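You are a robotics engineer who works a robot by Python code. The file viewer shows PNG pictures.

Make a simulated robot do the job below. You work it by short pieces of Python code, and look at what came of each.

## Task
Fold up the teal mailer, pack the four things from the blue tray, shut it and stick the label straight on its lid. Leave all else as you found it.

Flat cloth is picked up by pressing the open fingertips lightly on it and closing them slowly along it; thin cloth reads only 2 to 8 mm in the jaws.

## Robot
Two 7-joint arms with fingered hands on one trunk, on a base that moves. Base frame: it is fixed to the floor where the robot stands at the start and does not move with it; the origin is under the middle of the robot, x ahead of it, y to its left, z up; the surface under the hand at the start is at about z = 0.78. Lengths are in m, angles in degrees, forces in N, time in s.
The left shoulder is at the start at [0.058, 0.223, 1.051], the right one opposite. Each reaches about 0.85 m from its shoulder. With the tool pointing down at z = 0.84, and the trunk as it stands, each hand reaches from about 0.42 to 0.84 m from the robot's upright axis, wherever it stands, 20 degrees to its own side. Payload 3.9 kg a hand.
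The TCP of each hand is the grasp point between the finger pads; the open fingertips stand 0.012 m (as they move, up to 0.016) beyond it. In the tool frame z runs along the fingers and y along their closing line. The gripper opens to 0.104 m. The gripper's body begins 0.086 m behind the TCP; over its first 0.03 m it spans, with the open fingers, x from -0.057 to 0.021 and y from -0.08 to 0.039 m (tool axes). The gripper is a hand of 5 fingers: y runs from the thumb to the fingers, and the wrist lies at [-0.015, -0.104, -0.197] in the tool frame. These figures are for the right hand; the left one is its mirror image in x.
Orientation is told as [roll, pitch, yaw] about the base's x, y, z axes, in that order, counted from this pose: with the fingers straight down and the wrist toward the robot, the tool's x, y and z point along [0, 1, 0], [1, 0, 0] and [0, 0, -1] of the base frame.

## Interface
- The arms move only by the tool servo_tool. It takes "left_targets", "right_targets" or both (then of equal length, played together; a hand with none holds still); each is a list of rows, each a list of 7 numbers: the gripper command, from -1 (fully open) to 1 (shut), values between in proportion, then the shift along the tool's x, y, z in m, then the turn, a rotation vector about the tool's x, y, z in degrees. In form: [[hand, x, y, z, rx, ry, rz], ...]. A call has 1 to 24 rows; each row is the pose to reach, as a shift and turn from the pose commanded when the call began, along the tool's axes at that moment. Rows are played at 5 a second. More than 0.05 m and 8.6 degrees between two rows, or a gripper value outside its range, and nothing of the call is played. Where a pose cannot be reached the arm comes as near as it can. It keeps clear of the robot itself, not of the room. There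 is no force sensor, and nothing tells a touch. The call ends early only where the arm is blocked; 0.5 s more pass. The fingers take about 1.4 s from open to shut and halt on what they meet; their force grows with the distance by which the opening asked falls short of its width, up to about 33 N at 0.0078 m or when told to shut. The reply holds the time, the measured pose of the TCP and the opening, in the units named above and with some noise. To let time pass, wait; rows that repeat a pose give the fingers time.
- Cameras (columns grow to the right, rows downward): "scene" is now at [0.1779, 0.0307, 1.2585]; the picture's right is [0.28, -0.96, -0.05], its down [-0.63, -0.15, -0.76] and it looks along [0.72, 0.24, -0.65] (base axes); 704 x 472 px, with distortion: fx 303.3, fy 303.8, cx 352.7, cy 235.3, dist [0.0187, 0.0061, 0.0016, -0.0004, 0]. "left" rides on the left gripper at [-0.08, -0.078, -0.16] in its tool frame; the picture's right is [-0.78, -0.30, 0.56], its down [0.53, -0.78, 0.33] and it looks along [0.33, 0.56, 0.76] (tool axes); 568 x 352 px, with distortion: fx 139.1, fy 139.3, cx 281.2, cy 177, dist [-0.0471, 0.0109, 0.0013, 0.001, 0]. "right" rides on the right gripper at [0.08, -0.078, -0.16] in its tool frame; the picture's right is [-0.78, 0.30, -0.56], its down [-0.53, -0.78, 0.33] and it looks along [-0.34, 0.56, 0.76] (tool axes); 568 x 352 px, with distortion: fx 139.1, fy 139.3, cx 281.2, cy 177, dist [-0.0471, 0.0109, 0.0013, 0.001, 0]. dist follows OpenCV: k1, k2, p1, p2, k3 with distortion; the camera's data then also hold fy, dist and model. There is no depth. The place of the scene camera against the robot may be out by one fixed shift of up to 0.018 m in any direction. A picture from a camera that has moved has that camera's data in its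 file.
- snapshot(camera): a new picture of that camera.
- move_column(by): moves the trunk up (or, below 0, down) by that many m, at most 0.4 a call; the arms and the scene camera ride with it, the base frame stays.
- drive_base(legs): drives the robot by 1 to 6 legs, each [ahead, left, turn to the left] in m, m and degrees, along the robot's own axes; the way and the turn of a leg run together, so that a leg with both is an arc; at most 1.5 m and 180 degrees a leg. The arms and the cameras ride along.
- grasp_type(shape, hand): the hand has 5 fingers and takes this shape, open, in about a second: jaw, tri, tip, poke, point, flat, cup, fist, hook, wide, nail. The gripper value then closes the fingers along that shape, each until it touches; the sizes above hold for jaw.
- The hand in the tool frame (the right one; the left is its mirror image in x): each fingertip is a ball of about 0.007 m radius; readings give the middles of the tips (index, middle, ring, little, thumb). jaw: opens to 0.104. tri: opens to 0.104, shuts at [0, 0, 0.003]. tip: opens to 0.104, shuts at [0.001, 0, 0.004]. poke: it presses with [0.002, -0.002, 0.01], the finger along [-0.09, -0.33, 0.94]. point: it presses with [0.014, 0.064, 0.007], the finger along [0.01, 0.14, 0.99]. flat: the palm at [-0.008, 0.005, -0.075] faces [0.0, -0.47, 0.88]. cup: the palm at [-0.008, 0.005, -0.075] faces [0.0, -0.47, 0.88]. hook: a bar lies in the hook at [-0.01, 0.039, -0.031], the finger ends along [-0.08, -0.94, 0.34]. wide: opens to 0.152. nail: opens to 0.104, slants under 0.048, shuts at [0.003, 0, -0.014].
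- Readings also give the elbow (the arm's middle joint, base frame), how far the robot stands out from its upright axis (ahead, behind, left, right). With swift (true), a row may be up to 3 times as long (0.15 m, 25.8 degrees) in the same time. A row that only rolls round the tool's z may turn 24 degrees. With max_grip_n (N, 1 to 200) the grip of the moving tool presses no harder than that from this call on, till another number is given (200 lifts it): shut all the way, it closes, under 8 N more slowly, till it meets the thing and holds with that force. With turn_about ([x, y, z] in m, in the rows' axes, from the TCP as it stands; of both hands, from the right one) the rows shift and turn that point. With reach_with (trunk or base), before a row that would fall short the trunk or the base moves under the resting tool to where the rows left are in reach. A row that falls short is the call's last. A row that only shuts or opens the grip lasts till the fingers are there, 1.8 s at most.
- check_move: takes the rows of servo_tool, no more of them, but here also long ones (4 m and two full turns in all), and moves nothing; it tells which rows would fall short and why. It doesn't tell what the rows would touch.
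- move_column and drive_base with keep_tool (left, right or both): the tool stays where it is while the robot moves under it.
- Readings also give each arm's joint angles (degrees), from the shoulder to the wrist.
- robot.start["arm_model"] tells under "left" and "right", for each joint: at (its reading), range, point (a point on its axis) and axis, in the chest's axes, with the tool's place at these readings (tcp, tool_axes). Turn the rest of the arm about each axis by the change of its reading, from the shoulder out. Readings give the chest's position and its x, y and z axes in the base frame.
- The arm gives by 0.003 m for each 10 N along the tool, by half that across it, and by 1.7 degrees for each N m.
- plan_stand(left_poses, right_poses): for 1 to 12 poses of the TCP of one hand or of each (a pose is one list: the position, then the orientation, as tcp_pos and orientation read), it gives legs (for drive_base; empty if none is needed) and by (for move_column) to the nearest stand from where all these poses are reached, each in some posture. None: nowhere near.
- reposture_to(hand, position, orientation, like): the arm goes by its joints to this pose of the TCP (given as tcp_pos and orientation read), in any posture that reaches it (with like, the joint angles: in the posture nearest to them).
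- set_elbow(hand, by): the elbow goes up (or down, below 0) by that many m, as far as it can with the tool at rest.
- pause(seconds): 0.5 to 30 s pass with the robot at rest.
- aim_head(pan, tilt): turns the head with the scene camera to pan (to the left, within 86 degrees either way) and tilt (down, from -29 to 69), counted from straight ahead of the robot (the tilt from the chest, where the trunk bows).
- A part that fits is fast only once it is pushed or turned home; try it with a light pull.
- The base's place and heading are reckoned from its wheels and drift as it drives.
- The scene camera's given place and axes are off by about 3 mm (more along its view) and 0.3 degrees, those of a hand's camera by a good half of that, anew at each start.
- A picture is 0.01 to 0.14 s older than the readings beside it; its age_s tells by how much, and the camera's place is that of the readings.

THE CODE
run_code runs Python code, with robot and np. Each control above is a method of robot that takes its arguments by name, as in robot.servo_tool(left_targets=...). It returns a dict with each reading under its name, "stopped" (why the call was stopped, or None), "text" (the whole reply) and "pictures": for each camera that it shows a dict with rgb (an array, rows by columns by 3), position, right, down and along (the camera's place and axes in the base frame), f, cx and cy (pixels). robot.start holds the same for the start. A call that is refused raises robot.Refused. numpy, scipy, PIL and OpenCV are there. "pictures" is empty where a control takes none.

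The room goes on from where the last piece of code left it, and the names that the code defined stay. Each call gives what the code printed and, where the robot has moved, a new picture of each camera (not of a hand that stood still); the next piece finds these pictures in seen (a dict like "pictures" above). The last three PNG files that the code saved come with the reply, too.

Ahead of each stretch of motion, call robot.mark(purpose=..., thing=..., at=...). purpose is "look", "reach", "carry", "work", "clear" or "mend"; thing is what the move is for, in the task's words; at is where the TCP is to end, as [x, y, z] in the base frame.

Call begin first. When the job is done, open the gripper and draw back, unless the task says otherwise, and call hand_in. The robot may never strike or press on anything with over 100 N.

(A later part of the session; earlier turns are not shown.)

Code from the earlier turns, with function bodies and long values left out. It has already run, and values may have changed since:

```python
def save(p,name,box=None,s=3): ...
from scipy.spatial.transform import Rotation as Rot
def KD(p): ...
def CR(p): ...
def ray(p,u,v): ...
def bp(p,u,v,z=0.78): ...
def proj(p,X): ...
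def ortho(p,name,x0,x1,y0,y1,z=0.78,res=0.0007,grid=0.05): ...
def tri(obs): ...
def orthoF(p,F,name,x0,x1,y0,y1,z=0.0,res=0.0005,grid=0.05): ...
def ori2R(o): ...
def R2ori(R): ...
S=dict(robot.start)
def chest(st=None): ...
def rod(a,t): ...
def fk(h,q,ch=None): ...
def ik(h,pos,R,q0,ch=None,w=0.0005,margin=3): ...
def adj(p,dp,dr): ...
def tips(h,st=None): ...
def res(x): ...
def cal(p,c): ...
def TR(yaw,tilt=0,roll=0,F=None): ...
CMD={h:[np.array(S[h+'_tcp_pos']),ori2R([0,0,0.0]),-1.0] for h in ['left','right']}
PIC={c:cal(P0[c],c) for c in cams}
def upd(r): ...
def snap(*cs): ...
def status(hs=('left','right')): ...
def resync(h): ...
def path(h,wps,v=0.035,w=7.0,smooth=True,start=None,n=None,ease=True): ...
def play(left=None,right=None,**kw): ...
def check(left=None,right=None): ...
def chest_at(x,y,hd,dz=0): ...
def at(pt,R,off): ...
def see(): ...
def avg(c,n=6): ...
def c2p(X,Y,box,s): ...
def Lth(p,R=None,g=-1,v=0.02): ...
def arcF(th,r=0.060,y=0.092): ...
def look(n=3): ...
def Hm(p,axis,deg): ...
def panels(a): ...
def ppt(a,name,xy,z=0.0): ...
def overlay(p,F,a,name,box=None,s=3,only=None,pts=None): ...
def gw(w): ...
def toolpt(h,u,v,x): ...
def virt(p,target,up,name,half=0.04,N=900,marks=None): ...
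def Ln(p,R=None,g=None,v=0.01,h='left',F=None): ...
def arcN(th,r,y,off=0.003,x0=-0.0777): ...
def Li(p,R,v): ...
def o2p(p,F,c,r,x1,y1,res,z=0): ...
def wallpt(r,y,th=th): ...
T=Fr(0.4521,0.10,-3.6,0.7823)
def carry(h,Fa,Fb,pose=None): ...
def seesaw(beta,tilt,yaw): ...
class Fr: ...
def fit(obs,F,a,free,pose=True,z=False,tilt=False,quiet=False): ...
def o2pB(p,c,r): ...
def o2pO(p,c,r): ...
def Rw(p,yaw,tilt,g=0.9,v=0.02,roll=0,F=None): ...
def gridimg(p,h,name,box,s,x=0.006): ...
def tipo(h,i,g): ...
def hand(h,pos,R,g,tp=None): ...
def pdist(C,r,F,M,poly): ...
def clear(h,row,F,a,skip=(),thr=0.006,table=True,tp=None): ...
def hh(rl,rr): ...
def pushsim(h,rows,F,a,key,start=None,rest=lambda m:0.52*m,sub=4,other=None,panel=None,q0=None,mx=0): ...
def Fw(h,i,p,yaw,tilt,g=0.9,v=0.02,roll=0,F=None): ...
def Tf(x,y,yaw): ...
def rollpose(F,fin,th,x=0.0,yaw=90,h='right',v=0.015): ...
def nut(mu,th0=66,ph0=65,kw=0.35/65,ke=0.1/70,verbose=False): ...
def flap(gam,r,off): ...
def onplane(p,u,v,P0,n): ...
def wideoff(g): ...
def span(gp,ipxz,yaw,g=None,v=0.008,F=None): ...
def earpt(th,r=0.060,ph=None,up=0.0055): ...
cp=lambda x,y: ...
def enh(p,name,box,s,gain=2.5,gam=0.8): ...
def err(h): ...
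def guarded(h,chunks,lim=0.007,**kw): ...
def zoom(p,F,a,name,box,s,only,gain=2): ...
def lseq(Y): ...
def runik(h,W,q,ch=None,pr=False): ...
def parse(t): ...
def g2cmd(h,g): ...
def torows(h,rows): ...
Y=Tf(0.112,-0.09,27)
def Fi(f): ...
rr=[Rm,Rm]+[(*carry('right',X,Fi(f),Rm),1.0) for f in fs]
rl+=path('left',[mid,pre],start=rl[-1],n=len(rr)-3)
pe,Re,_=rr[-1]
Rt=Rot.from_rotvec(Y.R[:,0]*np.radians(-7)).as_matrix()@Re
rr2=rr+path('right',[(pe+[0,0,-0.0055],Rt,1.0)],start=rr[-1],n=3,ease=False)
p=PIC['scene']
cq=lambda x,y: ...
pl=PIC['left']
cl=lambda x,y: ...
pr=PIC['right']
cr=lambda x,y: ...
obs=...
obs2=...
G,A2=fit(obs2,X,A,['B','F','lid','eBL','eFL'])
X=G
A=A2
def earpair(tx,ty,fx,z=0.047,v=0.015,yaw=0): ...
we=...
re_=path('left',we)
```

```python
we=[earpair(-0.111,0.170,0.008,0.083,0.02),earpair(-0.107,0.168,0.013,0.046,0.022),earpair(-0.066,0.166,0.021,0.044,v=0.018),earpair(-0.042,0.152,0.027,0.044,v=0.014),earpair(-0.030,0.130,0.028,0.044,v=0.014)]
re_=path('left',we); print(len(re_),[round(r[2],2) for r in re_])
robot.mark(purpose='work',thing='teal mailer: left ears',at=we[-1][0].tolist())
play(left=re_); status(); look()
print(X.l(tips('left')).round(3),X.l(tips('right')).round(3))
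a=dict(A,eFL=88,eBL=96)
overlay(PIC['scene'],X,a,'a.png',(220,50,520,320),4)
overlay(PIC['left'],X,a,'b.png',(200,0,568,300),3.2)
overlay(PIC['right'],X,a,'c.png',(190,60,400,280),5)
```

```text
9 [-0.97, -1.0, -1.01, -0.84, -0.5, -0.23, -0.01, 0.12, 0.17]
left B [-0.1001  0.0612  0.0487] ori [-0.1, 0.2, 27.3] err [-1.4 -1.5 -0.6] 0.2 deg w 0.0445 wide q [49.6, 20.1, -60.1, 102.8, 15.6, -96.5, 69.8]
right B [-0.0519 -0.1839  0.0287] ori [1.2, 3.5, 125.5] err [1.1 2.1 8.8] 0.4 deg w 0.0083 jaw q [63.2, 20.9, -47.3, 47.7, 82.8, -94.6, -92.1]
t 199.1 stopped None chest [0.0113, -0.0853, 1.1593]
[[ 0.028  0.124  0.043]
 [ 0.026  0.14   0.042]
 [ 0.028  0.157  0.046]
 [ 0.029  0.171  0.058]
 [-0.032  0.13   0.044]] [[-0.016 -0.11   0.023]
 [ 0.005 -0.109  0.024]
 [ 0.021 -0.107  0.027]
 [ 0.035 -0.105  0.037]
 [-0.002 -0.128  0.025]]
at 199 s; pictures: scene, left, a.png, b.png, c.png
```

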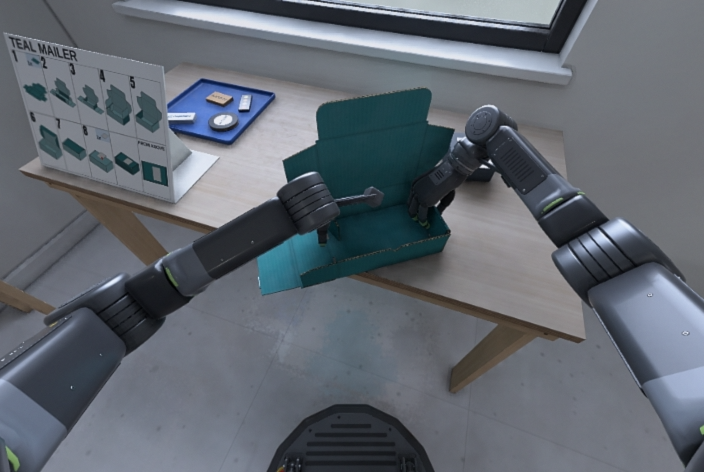

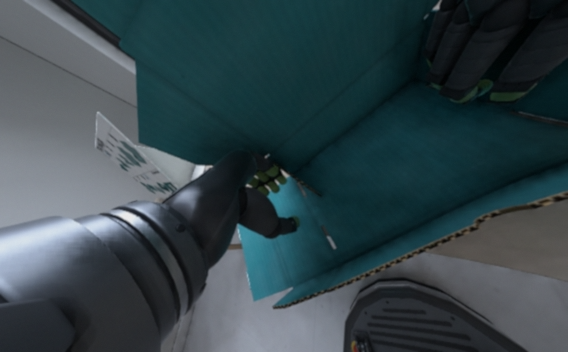

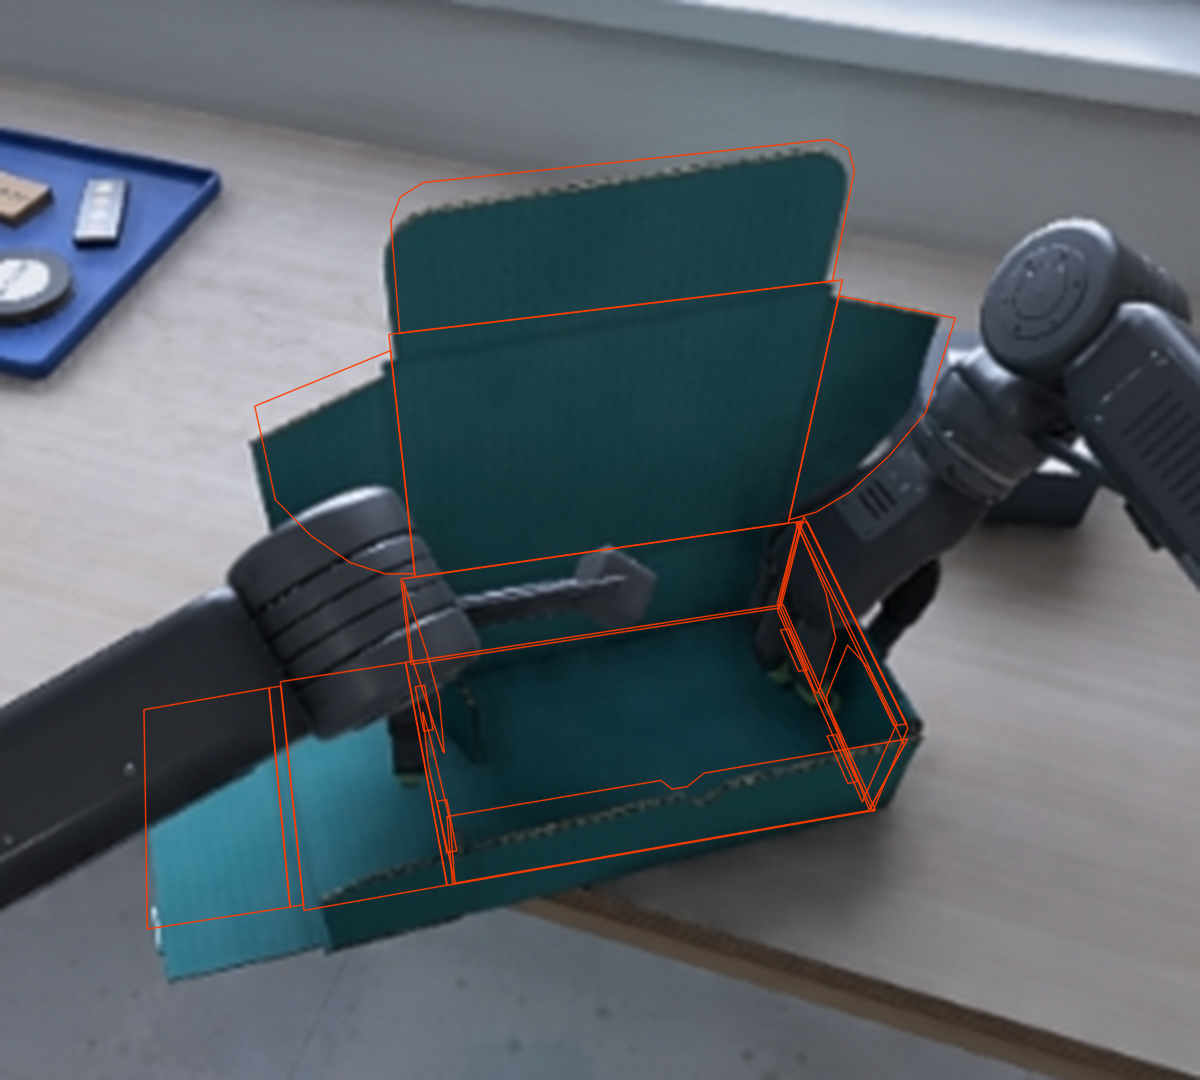

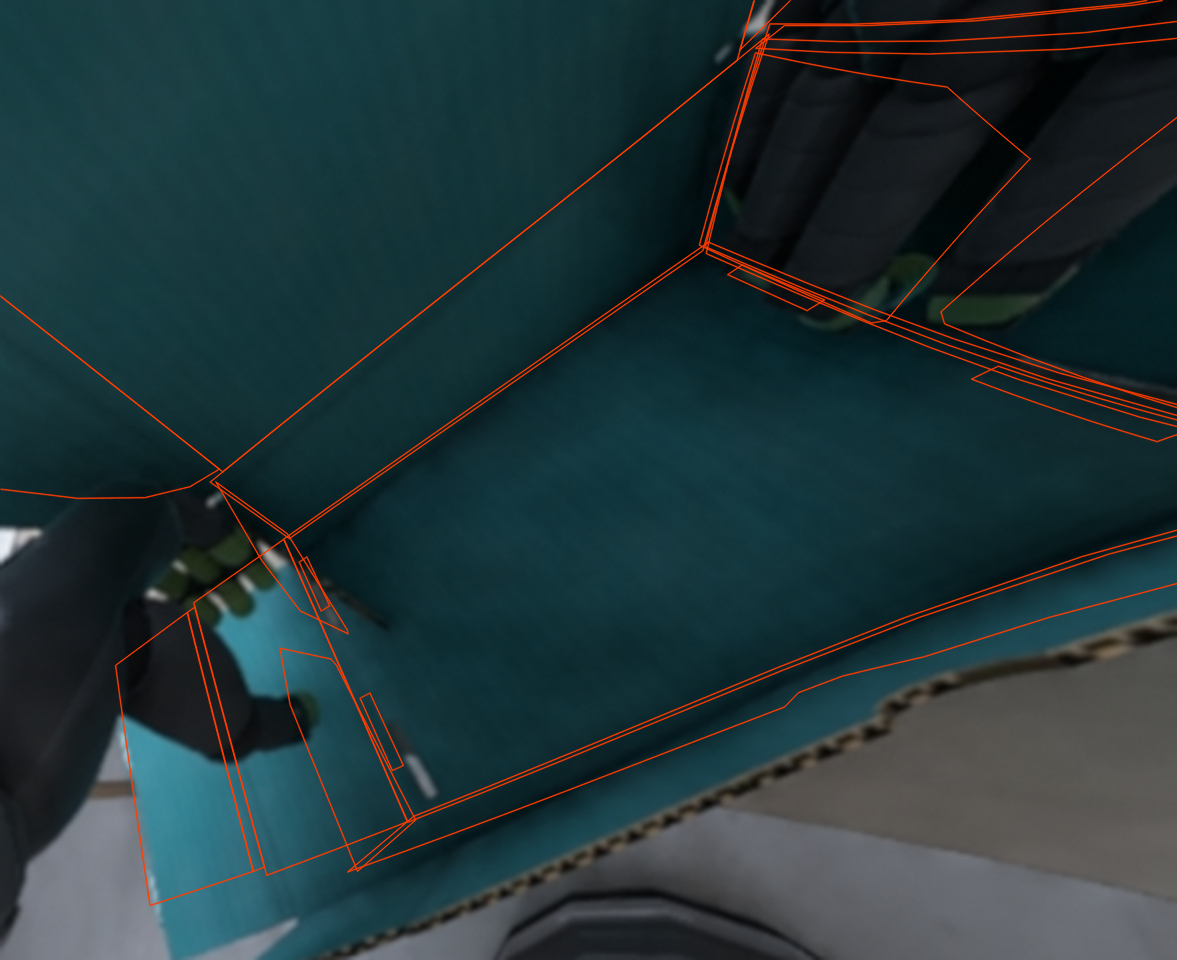

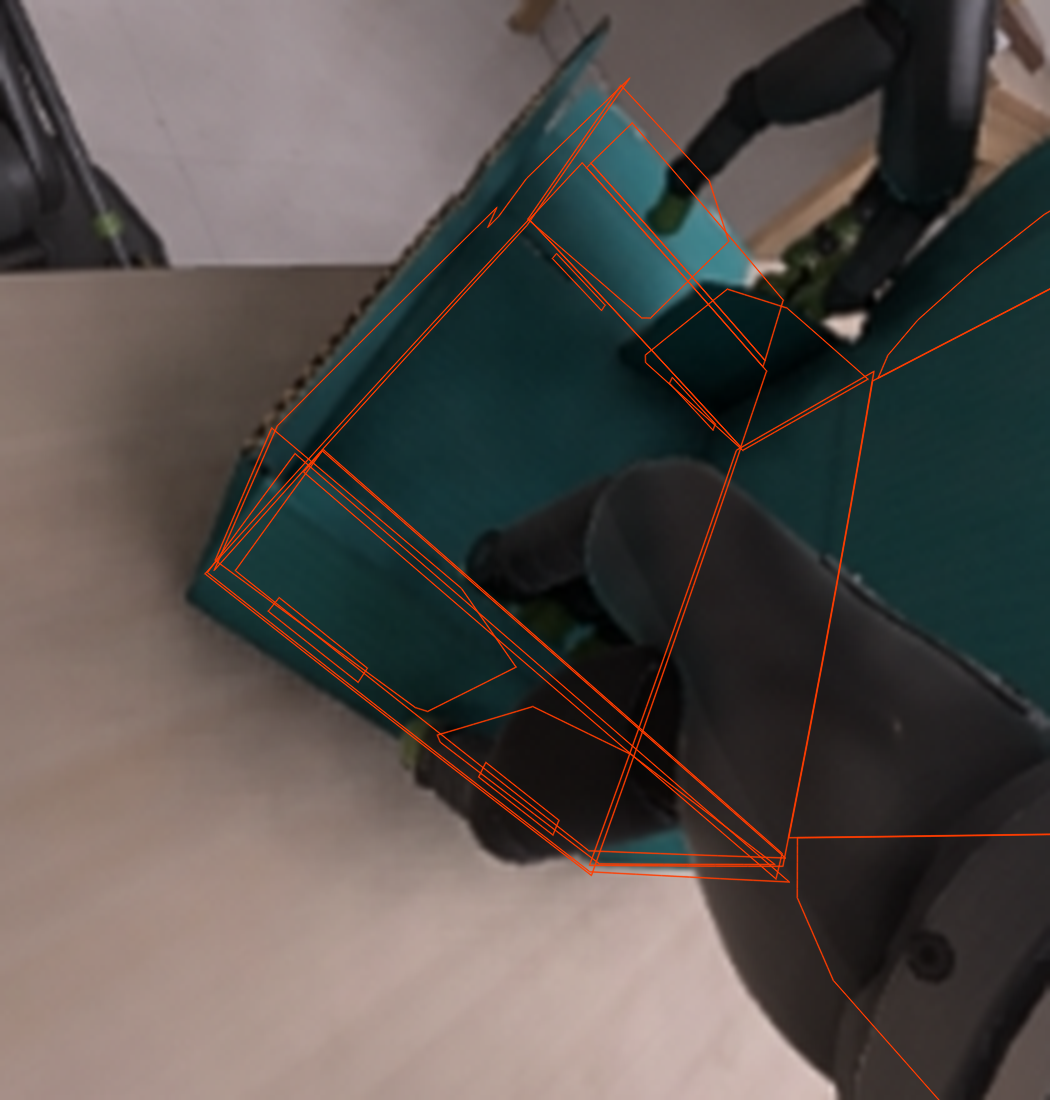

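```python
p=PIC['scene']; pl=PIC['left']; pr=PIC['right']
obs=[(p,cq(169,982),'iL',(-0.0735,0.2755)),(p,cq(319,903),'eFL',(-0.1355,0.1916)),(p,cq(250,443),'dL',(0.279,0.175)),(p,cq(940,317),'dR',(0.279,-0.175)),(p,cq(830,282),'lid',(0.3085,-0.109)),(p,cq(890,806),'base',(-0.079,-0.121,-0.003)),(p,cq(698,803),'F',(-0.1435,0.0,-0.0015)),(p,cq(921,738),'F',(-0.1545,-0.117,-0.0015)),
(pl,(253.5,300.5),'iL',(-0.0735,0.2755)),(pl,(139,146),'dL',(0.279,0.175)),(pl,(273,306),'eFL',(-0.1355,0.1916)),(pl,cl(412,758),'base',(-0.042,0.114)),
(pr,cr(187,597),'base',(-0.079,-0.121,-0.003)),(pr,cr(606,18),'eFL',(-0.1355,0.1916)),(pr,cr(619,350),'eBL',(0.0855,0.1916)),(pr,cr(705,285),'eBL',(0.1355,0.1916)),(pr,cr(240,456),'F',(-0.1545,-0.117,-0.0015))]
G,A2=fit(obs,X,dict(A,eBL=110),['B','F','lid','eBL','eFL'],z=True,tilt=True)
G2,A3=fit(obs,X,dict(A,eBL=110),['B','F','lid','eBL','eFL'])
print(G2.l(tips('left')).round(3),G2.l(tips('right')).round(3),S['right_fingertips'])
pr=avg('right',8); pr=PIC['right']; _=avg('left',8); pl=PIC['left']
zoom(pr,G2,A3,'c.png',(220,130,340,250),9,['oR','sR','F'],2.5)
enh(pr,'a.png',(220,130,340,250),9,2.5,0.8)
enh(pl,'b.png',(400,0,568,150),7,3,0.8)
```

```text
pose [ 0.5457 -0.0039  0.7812] T [ 0.1    -0.0978 -0.0011] yaw 31.83 pitch -0.1 roll -0.2 {'B': 90.2, 'F': 83.4, 'lid': 1.0, 'eBL': 105.7, 'eFL': 0.4} res [-0.6, -0.9, 0.2, -0.6, -0.1, 0.0, 0.4, -0.3, 0.8, 0.8, -0.7, 0.4, 0.9, -0.0, 0.6, 0.3, 0.6, 1.0, 0.2, -0.7, 0.2, 1.5, -0.6, 1.1, 0.5, 1.7, 0.4, 4.3, 0.2, 0.2, -0.2, -0.2, 1.3, -1.4]
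pose [ 0.5459 -0.004   0.7823] T [ 0.1002 -0.0979  0.    ] yaw 31.92 pitch 0.0 roll 0.0 {'B': 90.8, 'F': 83.2, 'lid': 0.3, 'eBL': 106.3, 'eFL': 0.8} res [-0.7, -1.2, 0.3, -1.1, 0.2, -0.6, 1.0, -0.4, 1.5, 0.5, -0.6, 0.1, 1.3, -0.3, 0.9, 0.0, -0.2, 1.7, -2.4, -1.7, -0.5, 1.9, -0.8, 1.1, 0.6, 1.9, 0.9, 3.7, 0.4, 0.3, -0.2, -0.3, 1.1, -1.2]
[[ 0.046  0.123  0.043]
 [ 0.045  0.139  0.042]
 [ 0.048  0.156  0.046]
 [ 0.05   0.17   0.058]
 [-0.014  0.133  0.044]] [[-0.017 -0.107  0.023]
 [ 0.004 -0.108  0.024]
 [ 0.02  -0.107  0.027]
 [ 0.034 -0.106  0.037]
 [-0.005 -0.126  0.025]] [[0.0096, 0.0118, 0.003], [-0.0112, 0.0098, 0.0017], [-0.027, 0.0094, -0.0016], [-0.0415, 0.009, -0.0117], [-0.0015, -0.0077, 0.0016]]
at 199 s; pictures: c.png, a.png, b.png
```

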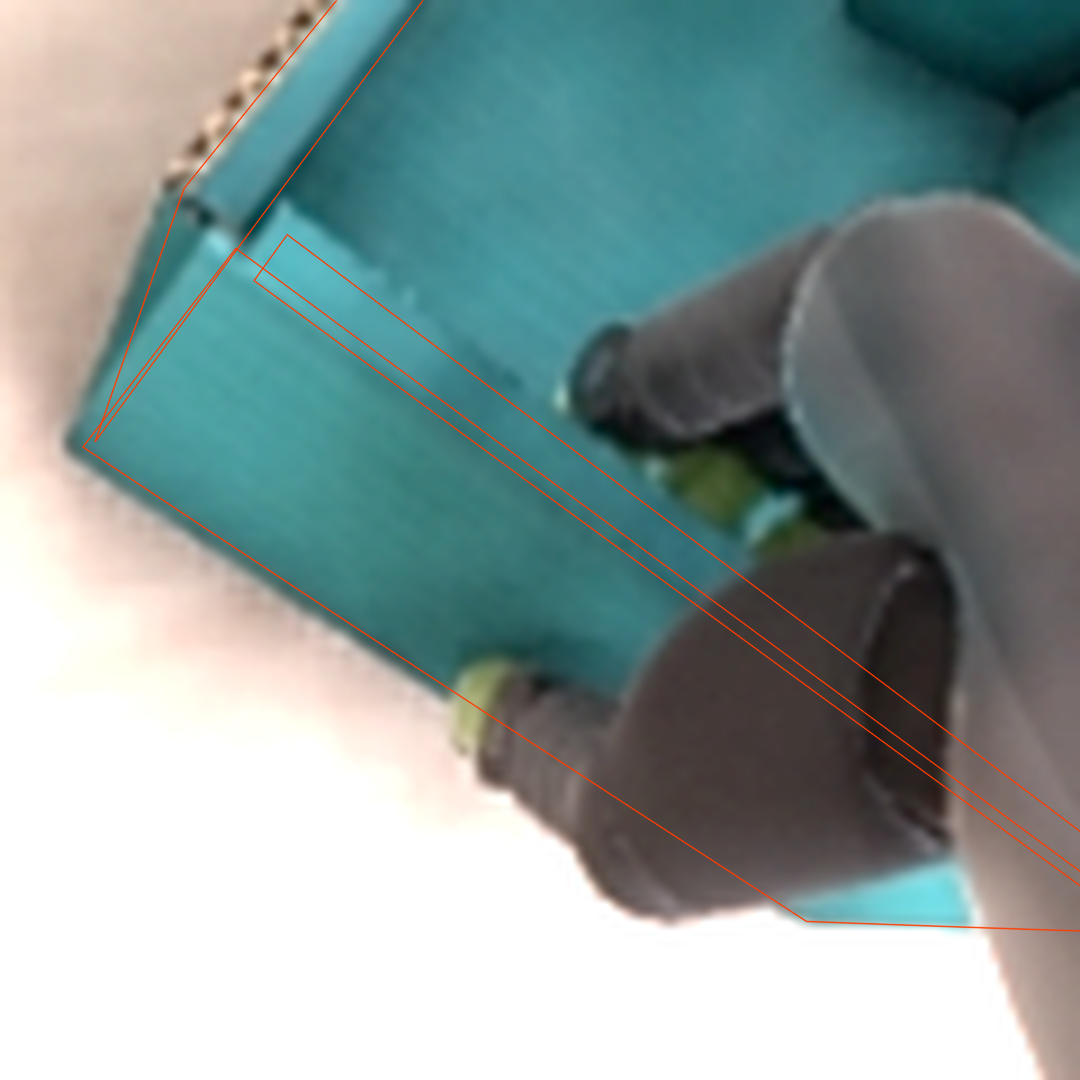

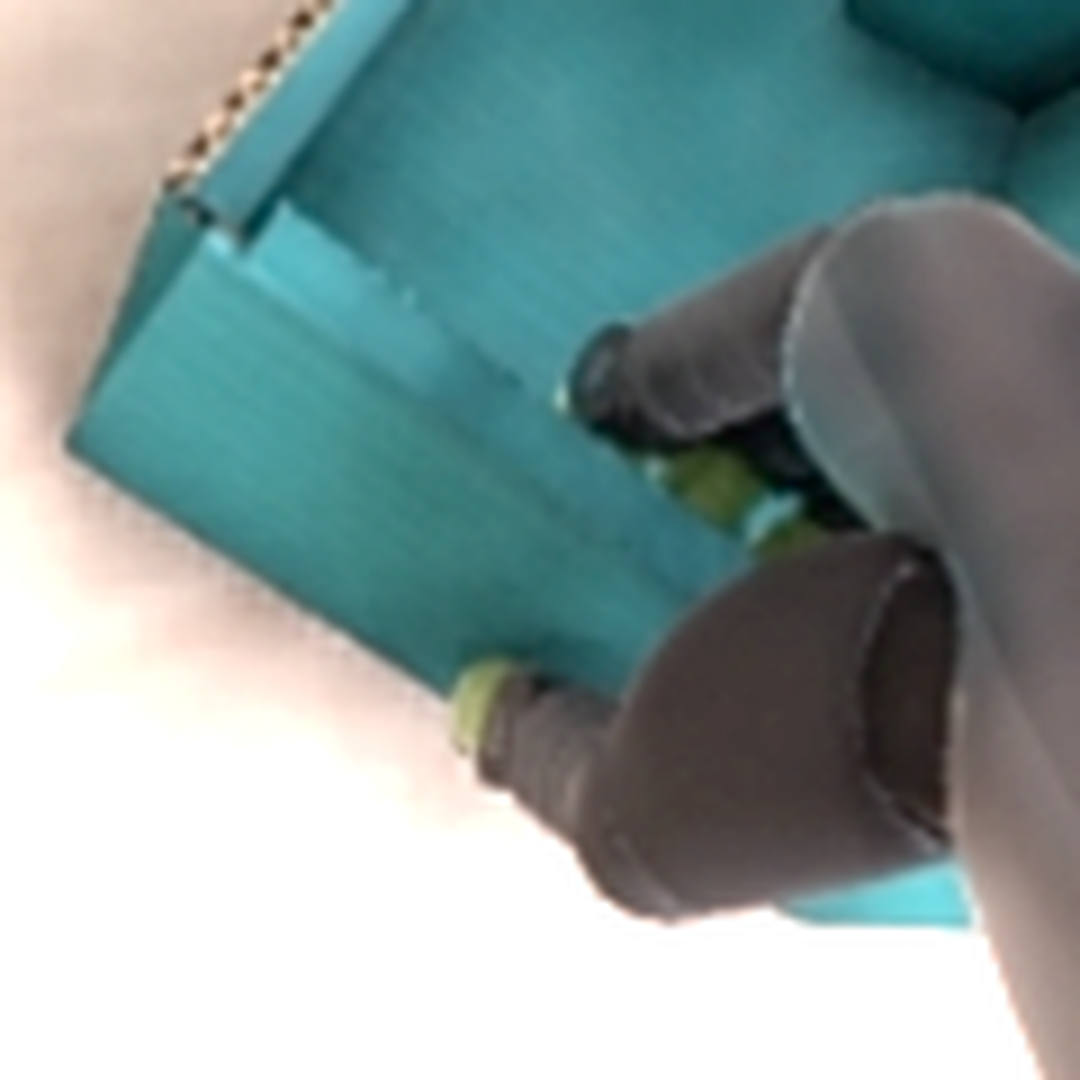

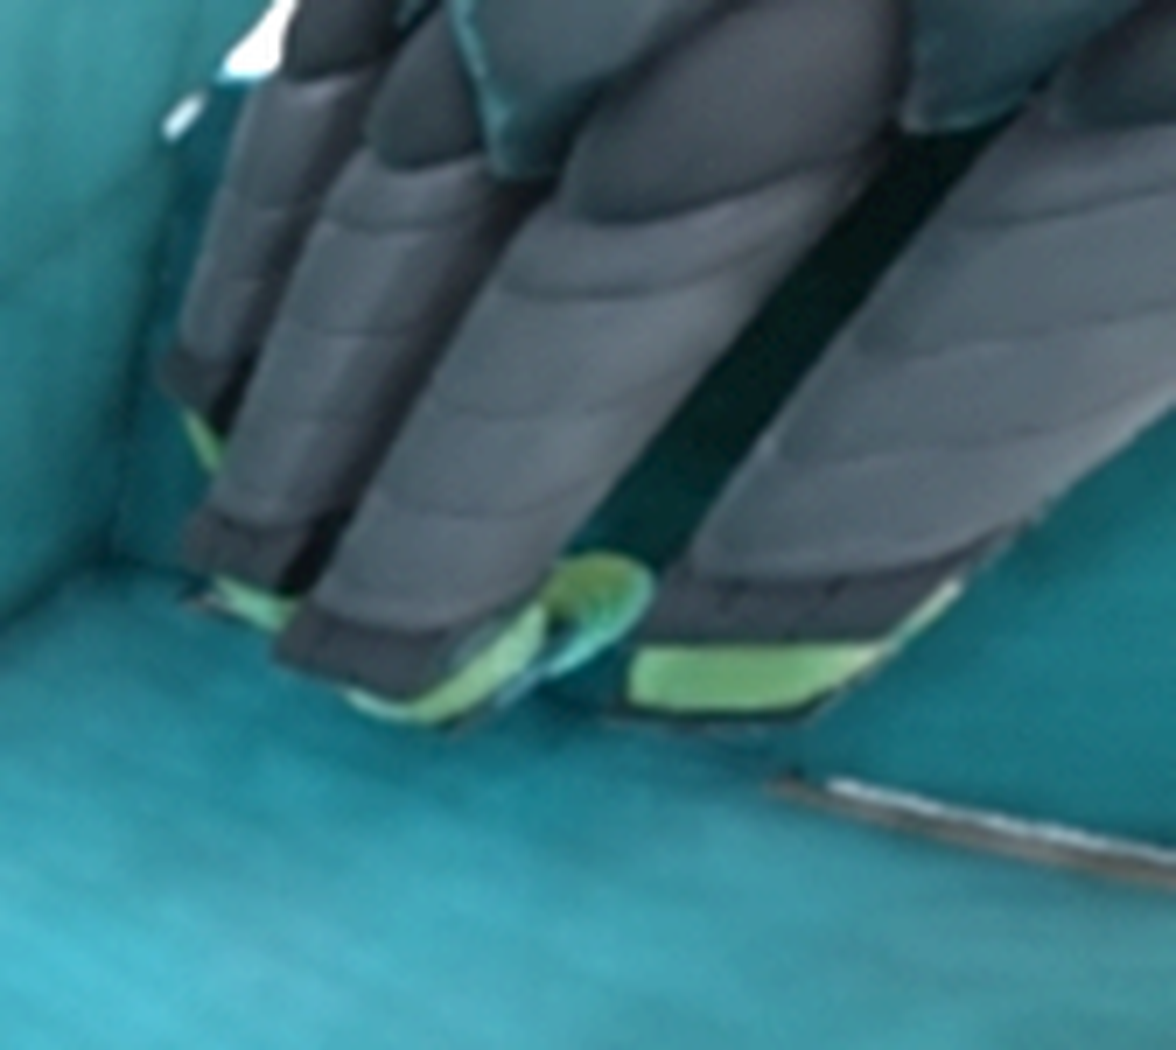

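```python
X=G2; A=dict(A3,eBL=71,eFL=0)
we=[earpair(-0.032,0.152,0.030,0.066,0.025),earpair(-0.06,0.165,0.018,0.097,0.025),earpair(-0.112,0.168,0.002,0.097,0.025),earpair(-0.122,0.168,0.0,0.075,0.02),earpair(-0.118,0.168,0.002,0.045,0.02)]
re_=path('left',we); print(len(re_),[round(r[2],2) for r in re_])
for r in re_: print(X.l(r[0]).round(3),clear('left',r,X,A,thr=0.012))
robot.mark(purpose='mend',thing='teal mailer: left front ear',at=we[-1][0].tolist())
play(left=re_); status(); look()
print(X.l(tips('left')).round(3),X.l(tips('right')).round(3),S['right_fingertips'])
overlay(PIC['scene'],X,A,'a.png',(220,50,520,320),4)
overlay(PIC['left'],X,A,'b.png',(200,40,568,340),3.2)
overlay(PIC['right'],X,A,'c.png',(190,40,400,260),5)
```

```text
9 [0.14, 0.08, -0.1, -0.35, -0.68, -0.95, -1.05, -1.03, -1.02]
[0.01  0.139 0.055] ['eBL:idx0.83 -8']
[-0.002  0.153  0.07 ] ['eBL:idx1.00 3']
[-0.014  0.16   0.089] []
[-0.028  0.166  0.1  ] []
[-0.044  0.167  0.1  ] []
[-0.057  0.168  0.094] []
[-0.061  0.168  0.075] []
[-0.059  0.168  0.057] []
[-0.058  0.168  0.048] ['eBL:idx0.89 12']
left B [-0.1816  0.0766  0.0506] ori [0.0, 0.3, 31.9] err [-0.7 -0.6  0.3] 0.3 deg w 0.0989 wide q [43.8, 24.2, -62.6, 119.3, 11.8, -108.5, 79.1]
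right B [-0.0523 -0.1842  0.0286] ori [0.9, 3.6, 125.8] err [0.8 1.7 8.7] 0.7 deg w 0.0082 jaw q [63.2, 20.8, -47.4, 47.6, 82.7, -94.7, -92.4]
t 201.4 stopped None chest [0.0112, -0.0856, 1.1597]
[[ 0.     0.162  0.046]
 [ 0.002  0.179  0.044]
 [ 0.001  0.195  0.049]
 [-0.     0.211  0.068]
 [-0.119  0.167  0.048]] [[-0.015 -0.11   0.023]
 [ 0.005 -0.108  0.023]
 [ 0.02  -0.108  0.026]
 [ 0.034 -0.106  0.037]
 [-0.007 -0.126  0.025]] [[0.0075, 0.0097, 0.0029], [-0.0125, 0.0098, 0.0022], [-0.028, 0.0089, -0.001], [-0.0415, 0.009, -0.0117], [0.0001, -0.0076, 0.0022]]
at 202 s; pictures: scene, left, a.png, b.png, c.png
```

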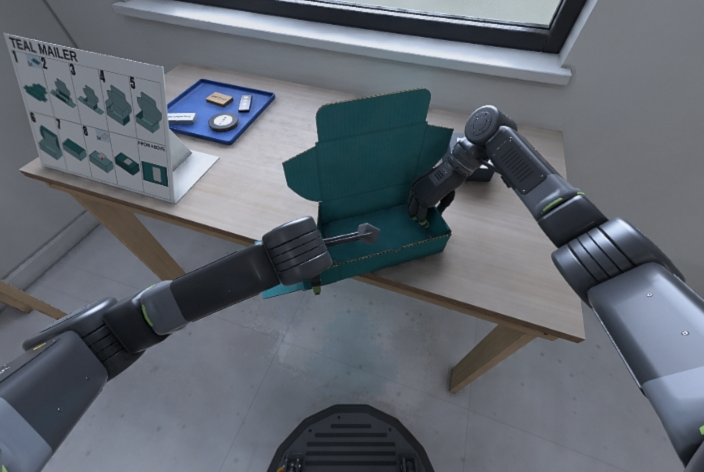

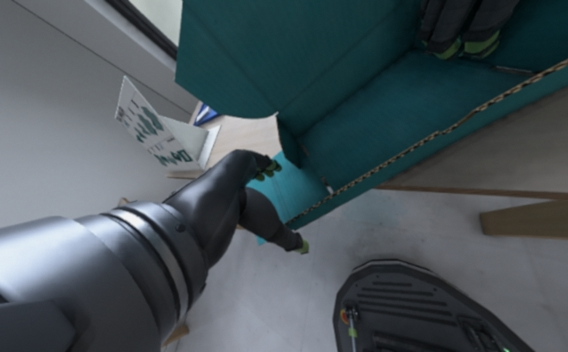

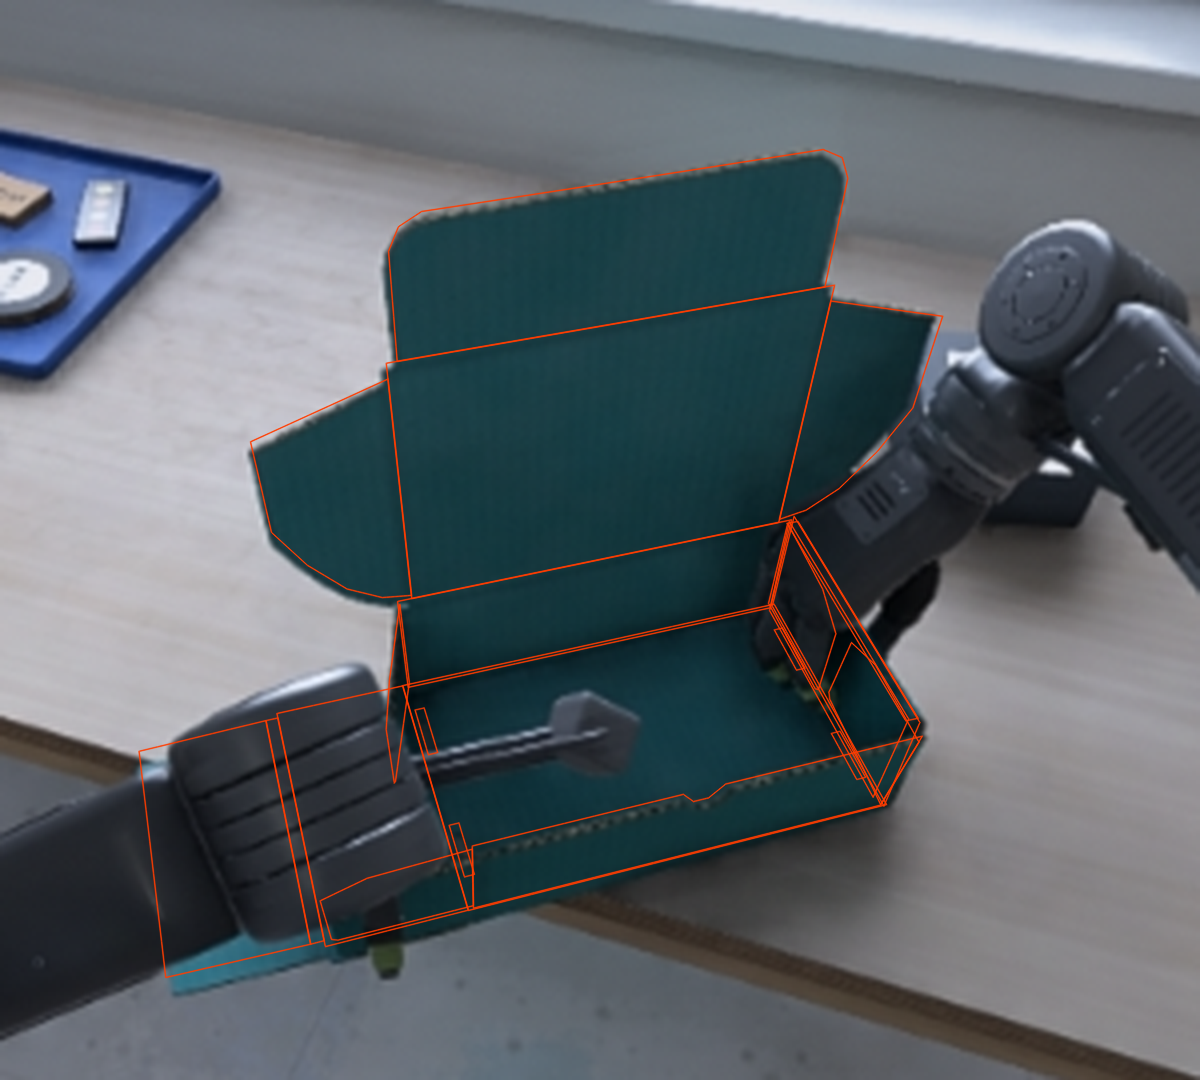

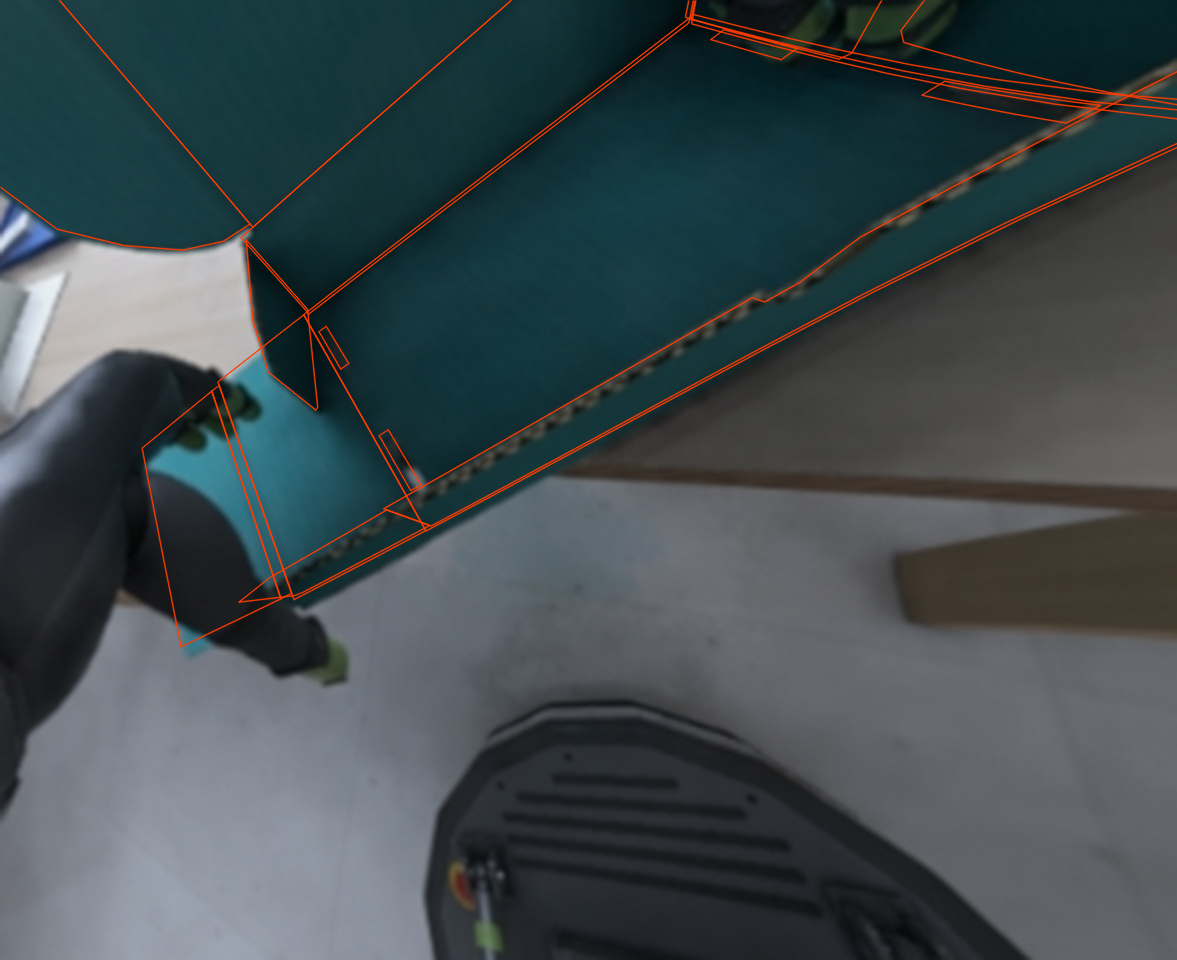

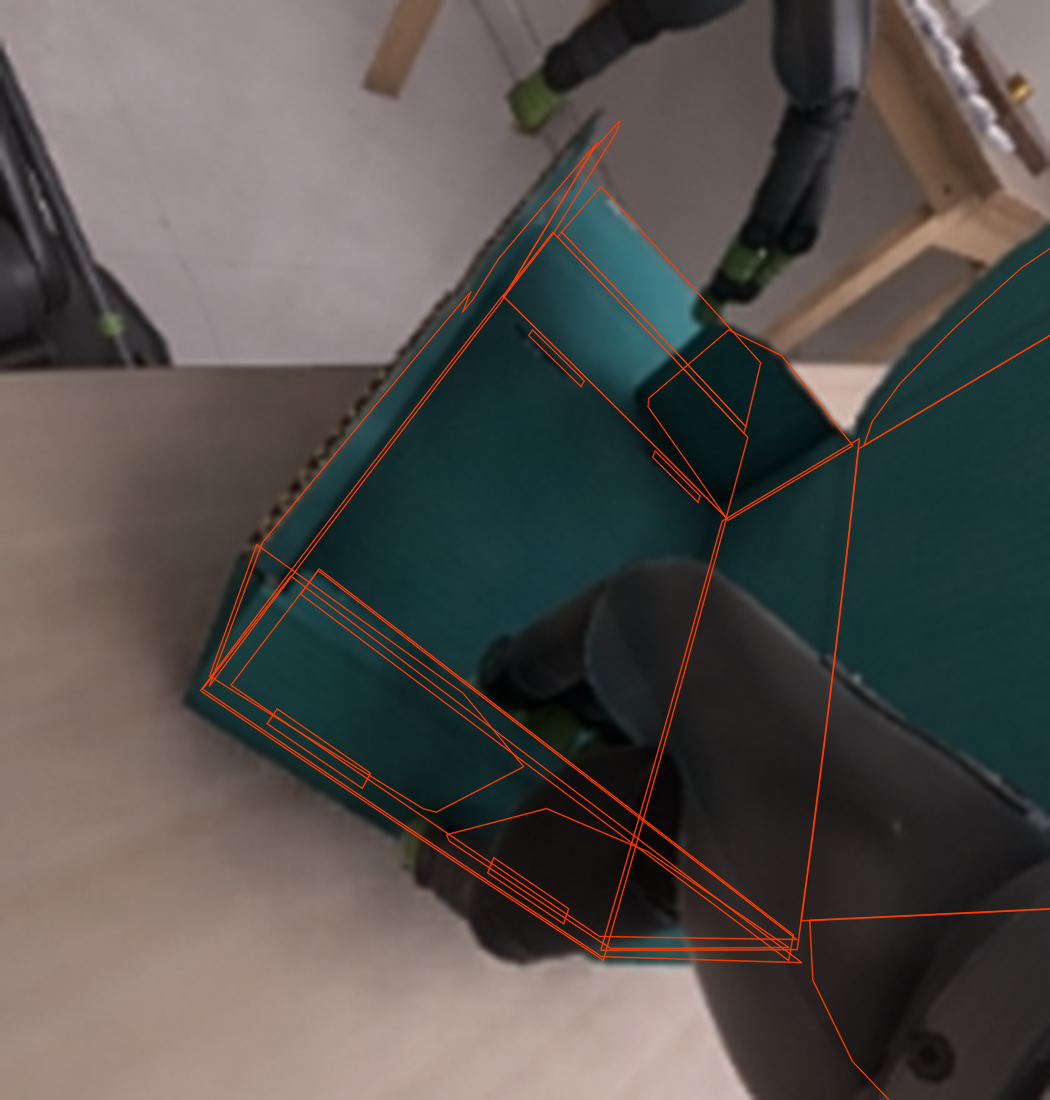

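```python
def turnabout(F,pl_,d):
    c=F.w(pl_); Rz=Rot.from_euler('z',d,degrees=True).as_matrix(); o=c+Rz@(F.o-c); return Fr(o[0],o[1],F.yaw+d,F.o[2])
X=turnabout(X,(0,-0.117,0),0.6)
we=[earpair(-0.096,0.167,0.013,0.043,v=0.016),earpair(-0.066,0.165,0.021,0.043,v=0.014),earpair(-0.042,0.152,0.027,0.043,v=0.013),earpair(-0.030,0.130,0.028,0.043,v=0.013)]
re_=path('left',we); print(len(re_),[round(r[2],2) for r in re_])
robot.mark(purpose='work',thing='teal mailer: left ears',at=we[-1][0].tolist())
play(left=re_); status(); look()
print(X.l(tips('left')).round(3),X.l(tips('right')).round(3))
a=dict(A,eFL=88,eBL=96)
overlay(PIC['scene'],X,a,'a.png',(220,50,520,320),4)
overlay(PIC['left'],X,a,'b.png',(200,40,568,340),3.2)
overlay(PIC['right'],X,a,'c.png',(190,40,400,260),5)
```

```text
7 [-0.89, -0.63, -0.36, -0.15, 0.01, 0.12, 0.17]
left B [-0.1213  0.0582  0.0492] ori [-0.3, 0.3, 32.0] err [-3.9  1.6  0.9] 0.7 deg w 0.027 wide q [48.7, 19.4, -61.6, 105.8, 13.6, -101.8, 75.8]
right B [-0.0514 -0.187   0.0267] ori [1.1, 3.8, 125.4] err [ 2.4 -0.8  6.8] 0.4 deg w 0.0088 jaw q [63.3, 20.9, -47.4, 47.4, 82.6, -94.6, -92.4]
t 203.6 stopped None chest [0.0115, -0.0854, 1.1596]
[[ 0.008  0.127  0.047]
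 [ 0.015  0.144  0.046]
 [ 0.025  0.161  0.047]
 [ 0.029  0.176  0.059]
 [-0.007  0.138  0.049]] [[-0.009 -0.111  0.022]
 [ 0.004 -0.113  0.021]
 [ 0.02  -0.115  0.025]
 [ 0.035 -0.111  0.034]
 [-0.008 -0.13   0.023]]
at 204 s; pictures: scene, left, a.png, b.png, c.png
```

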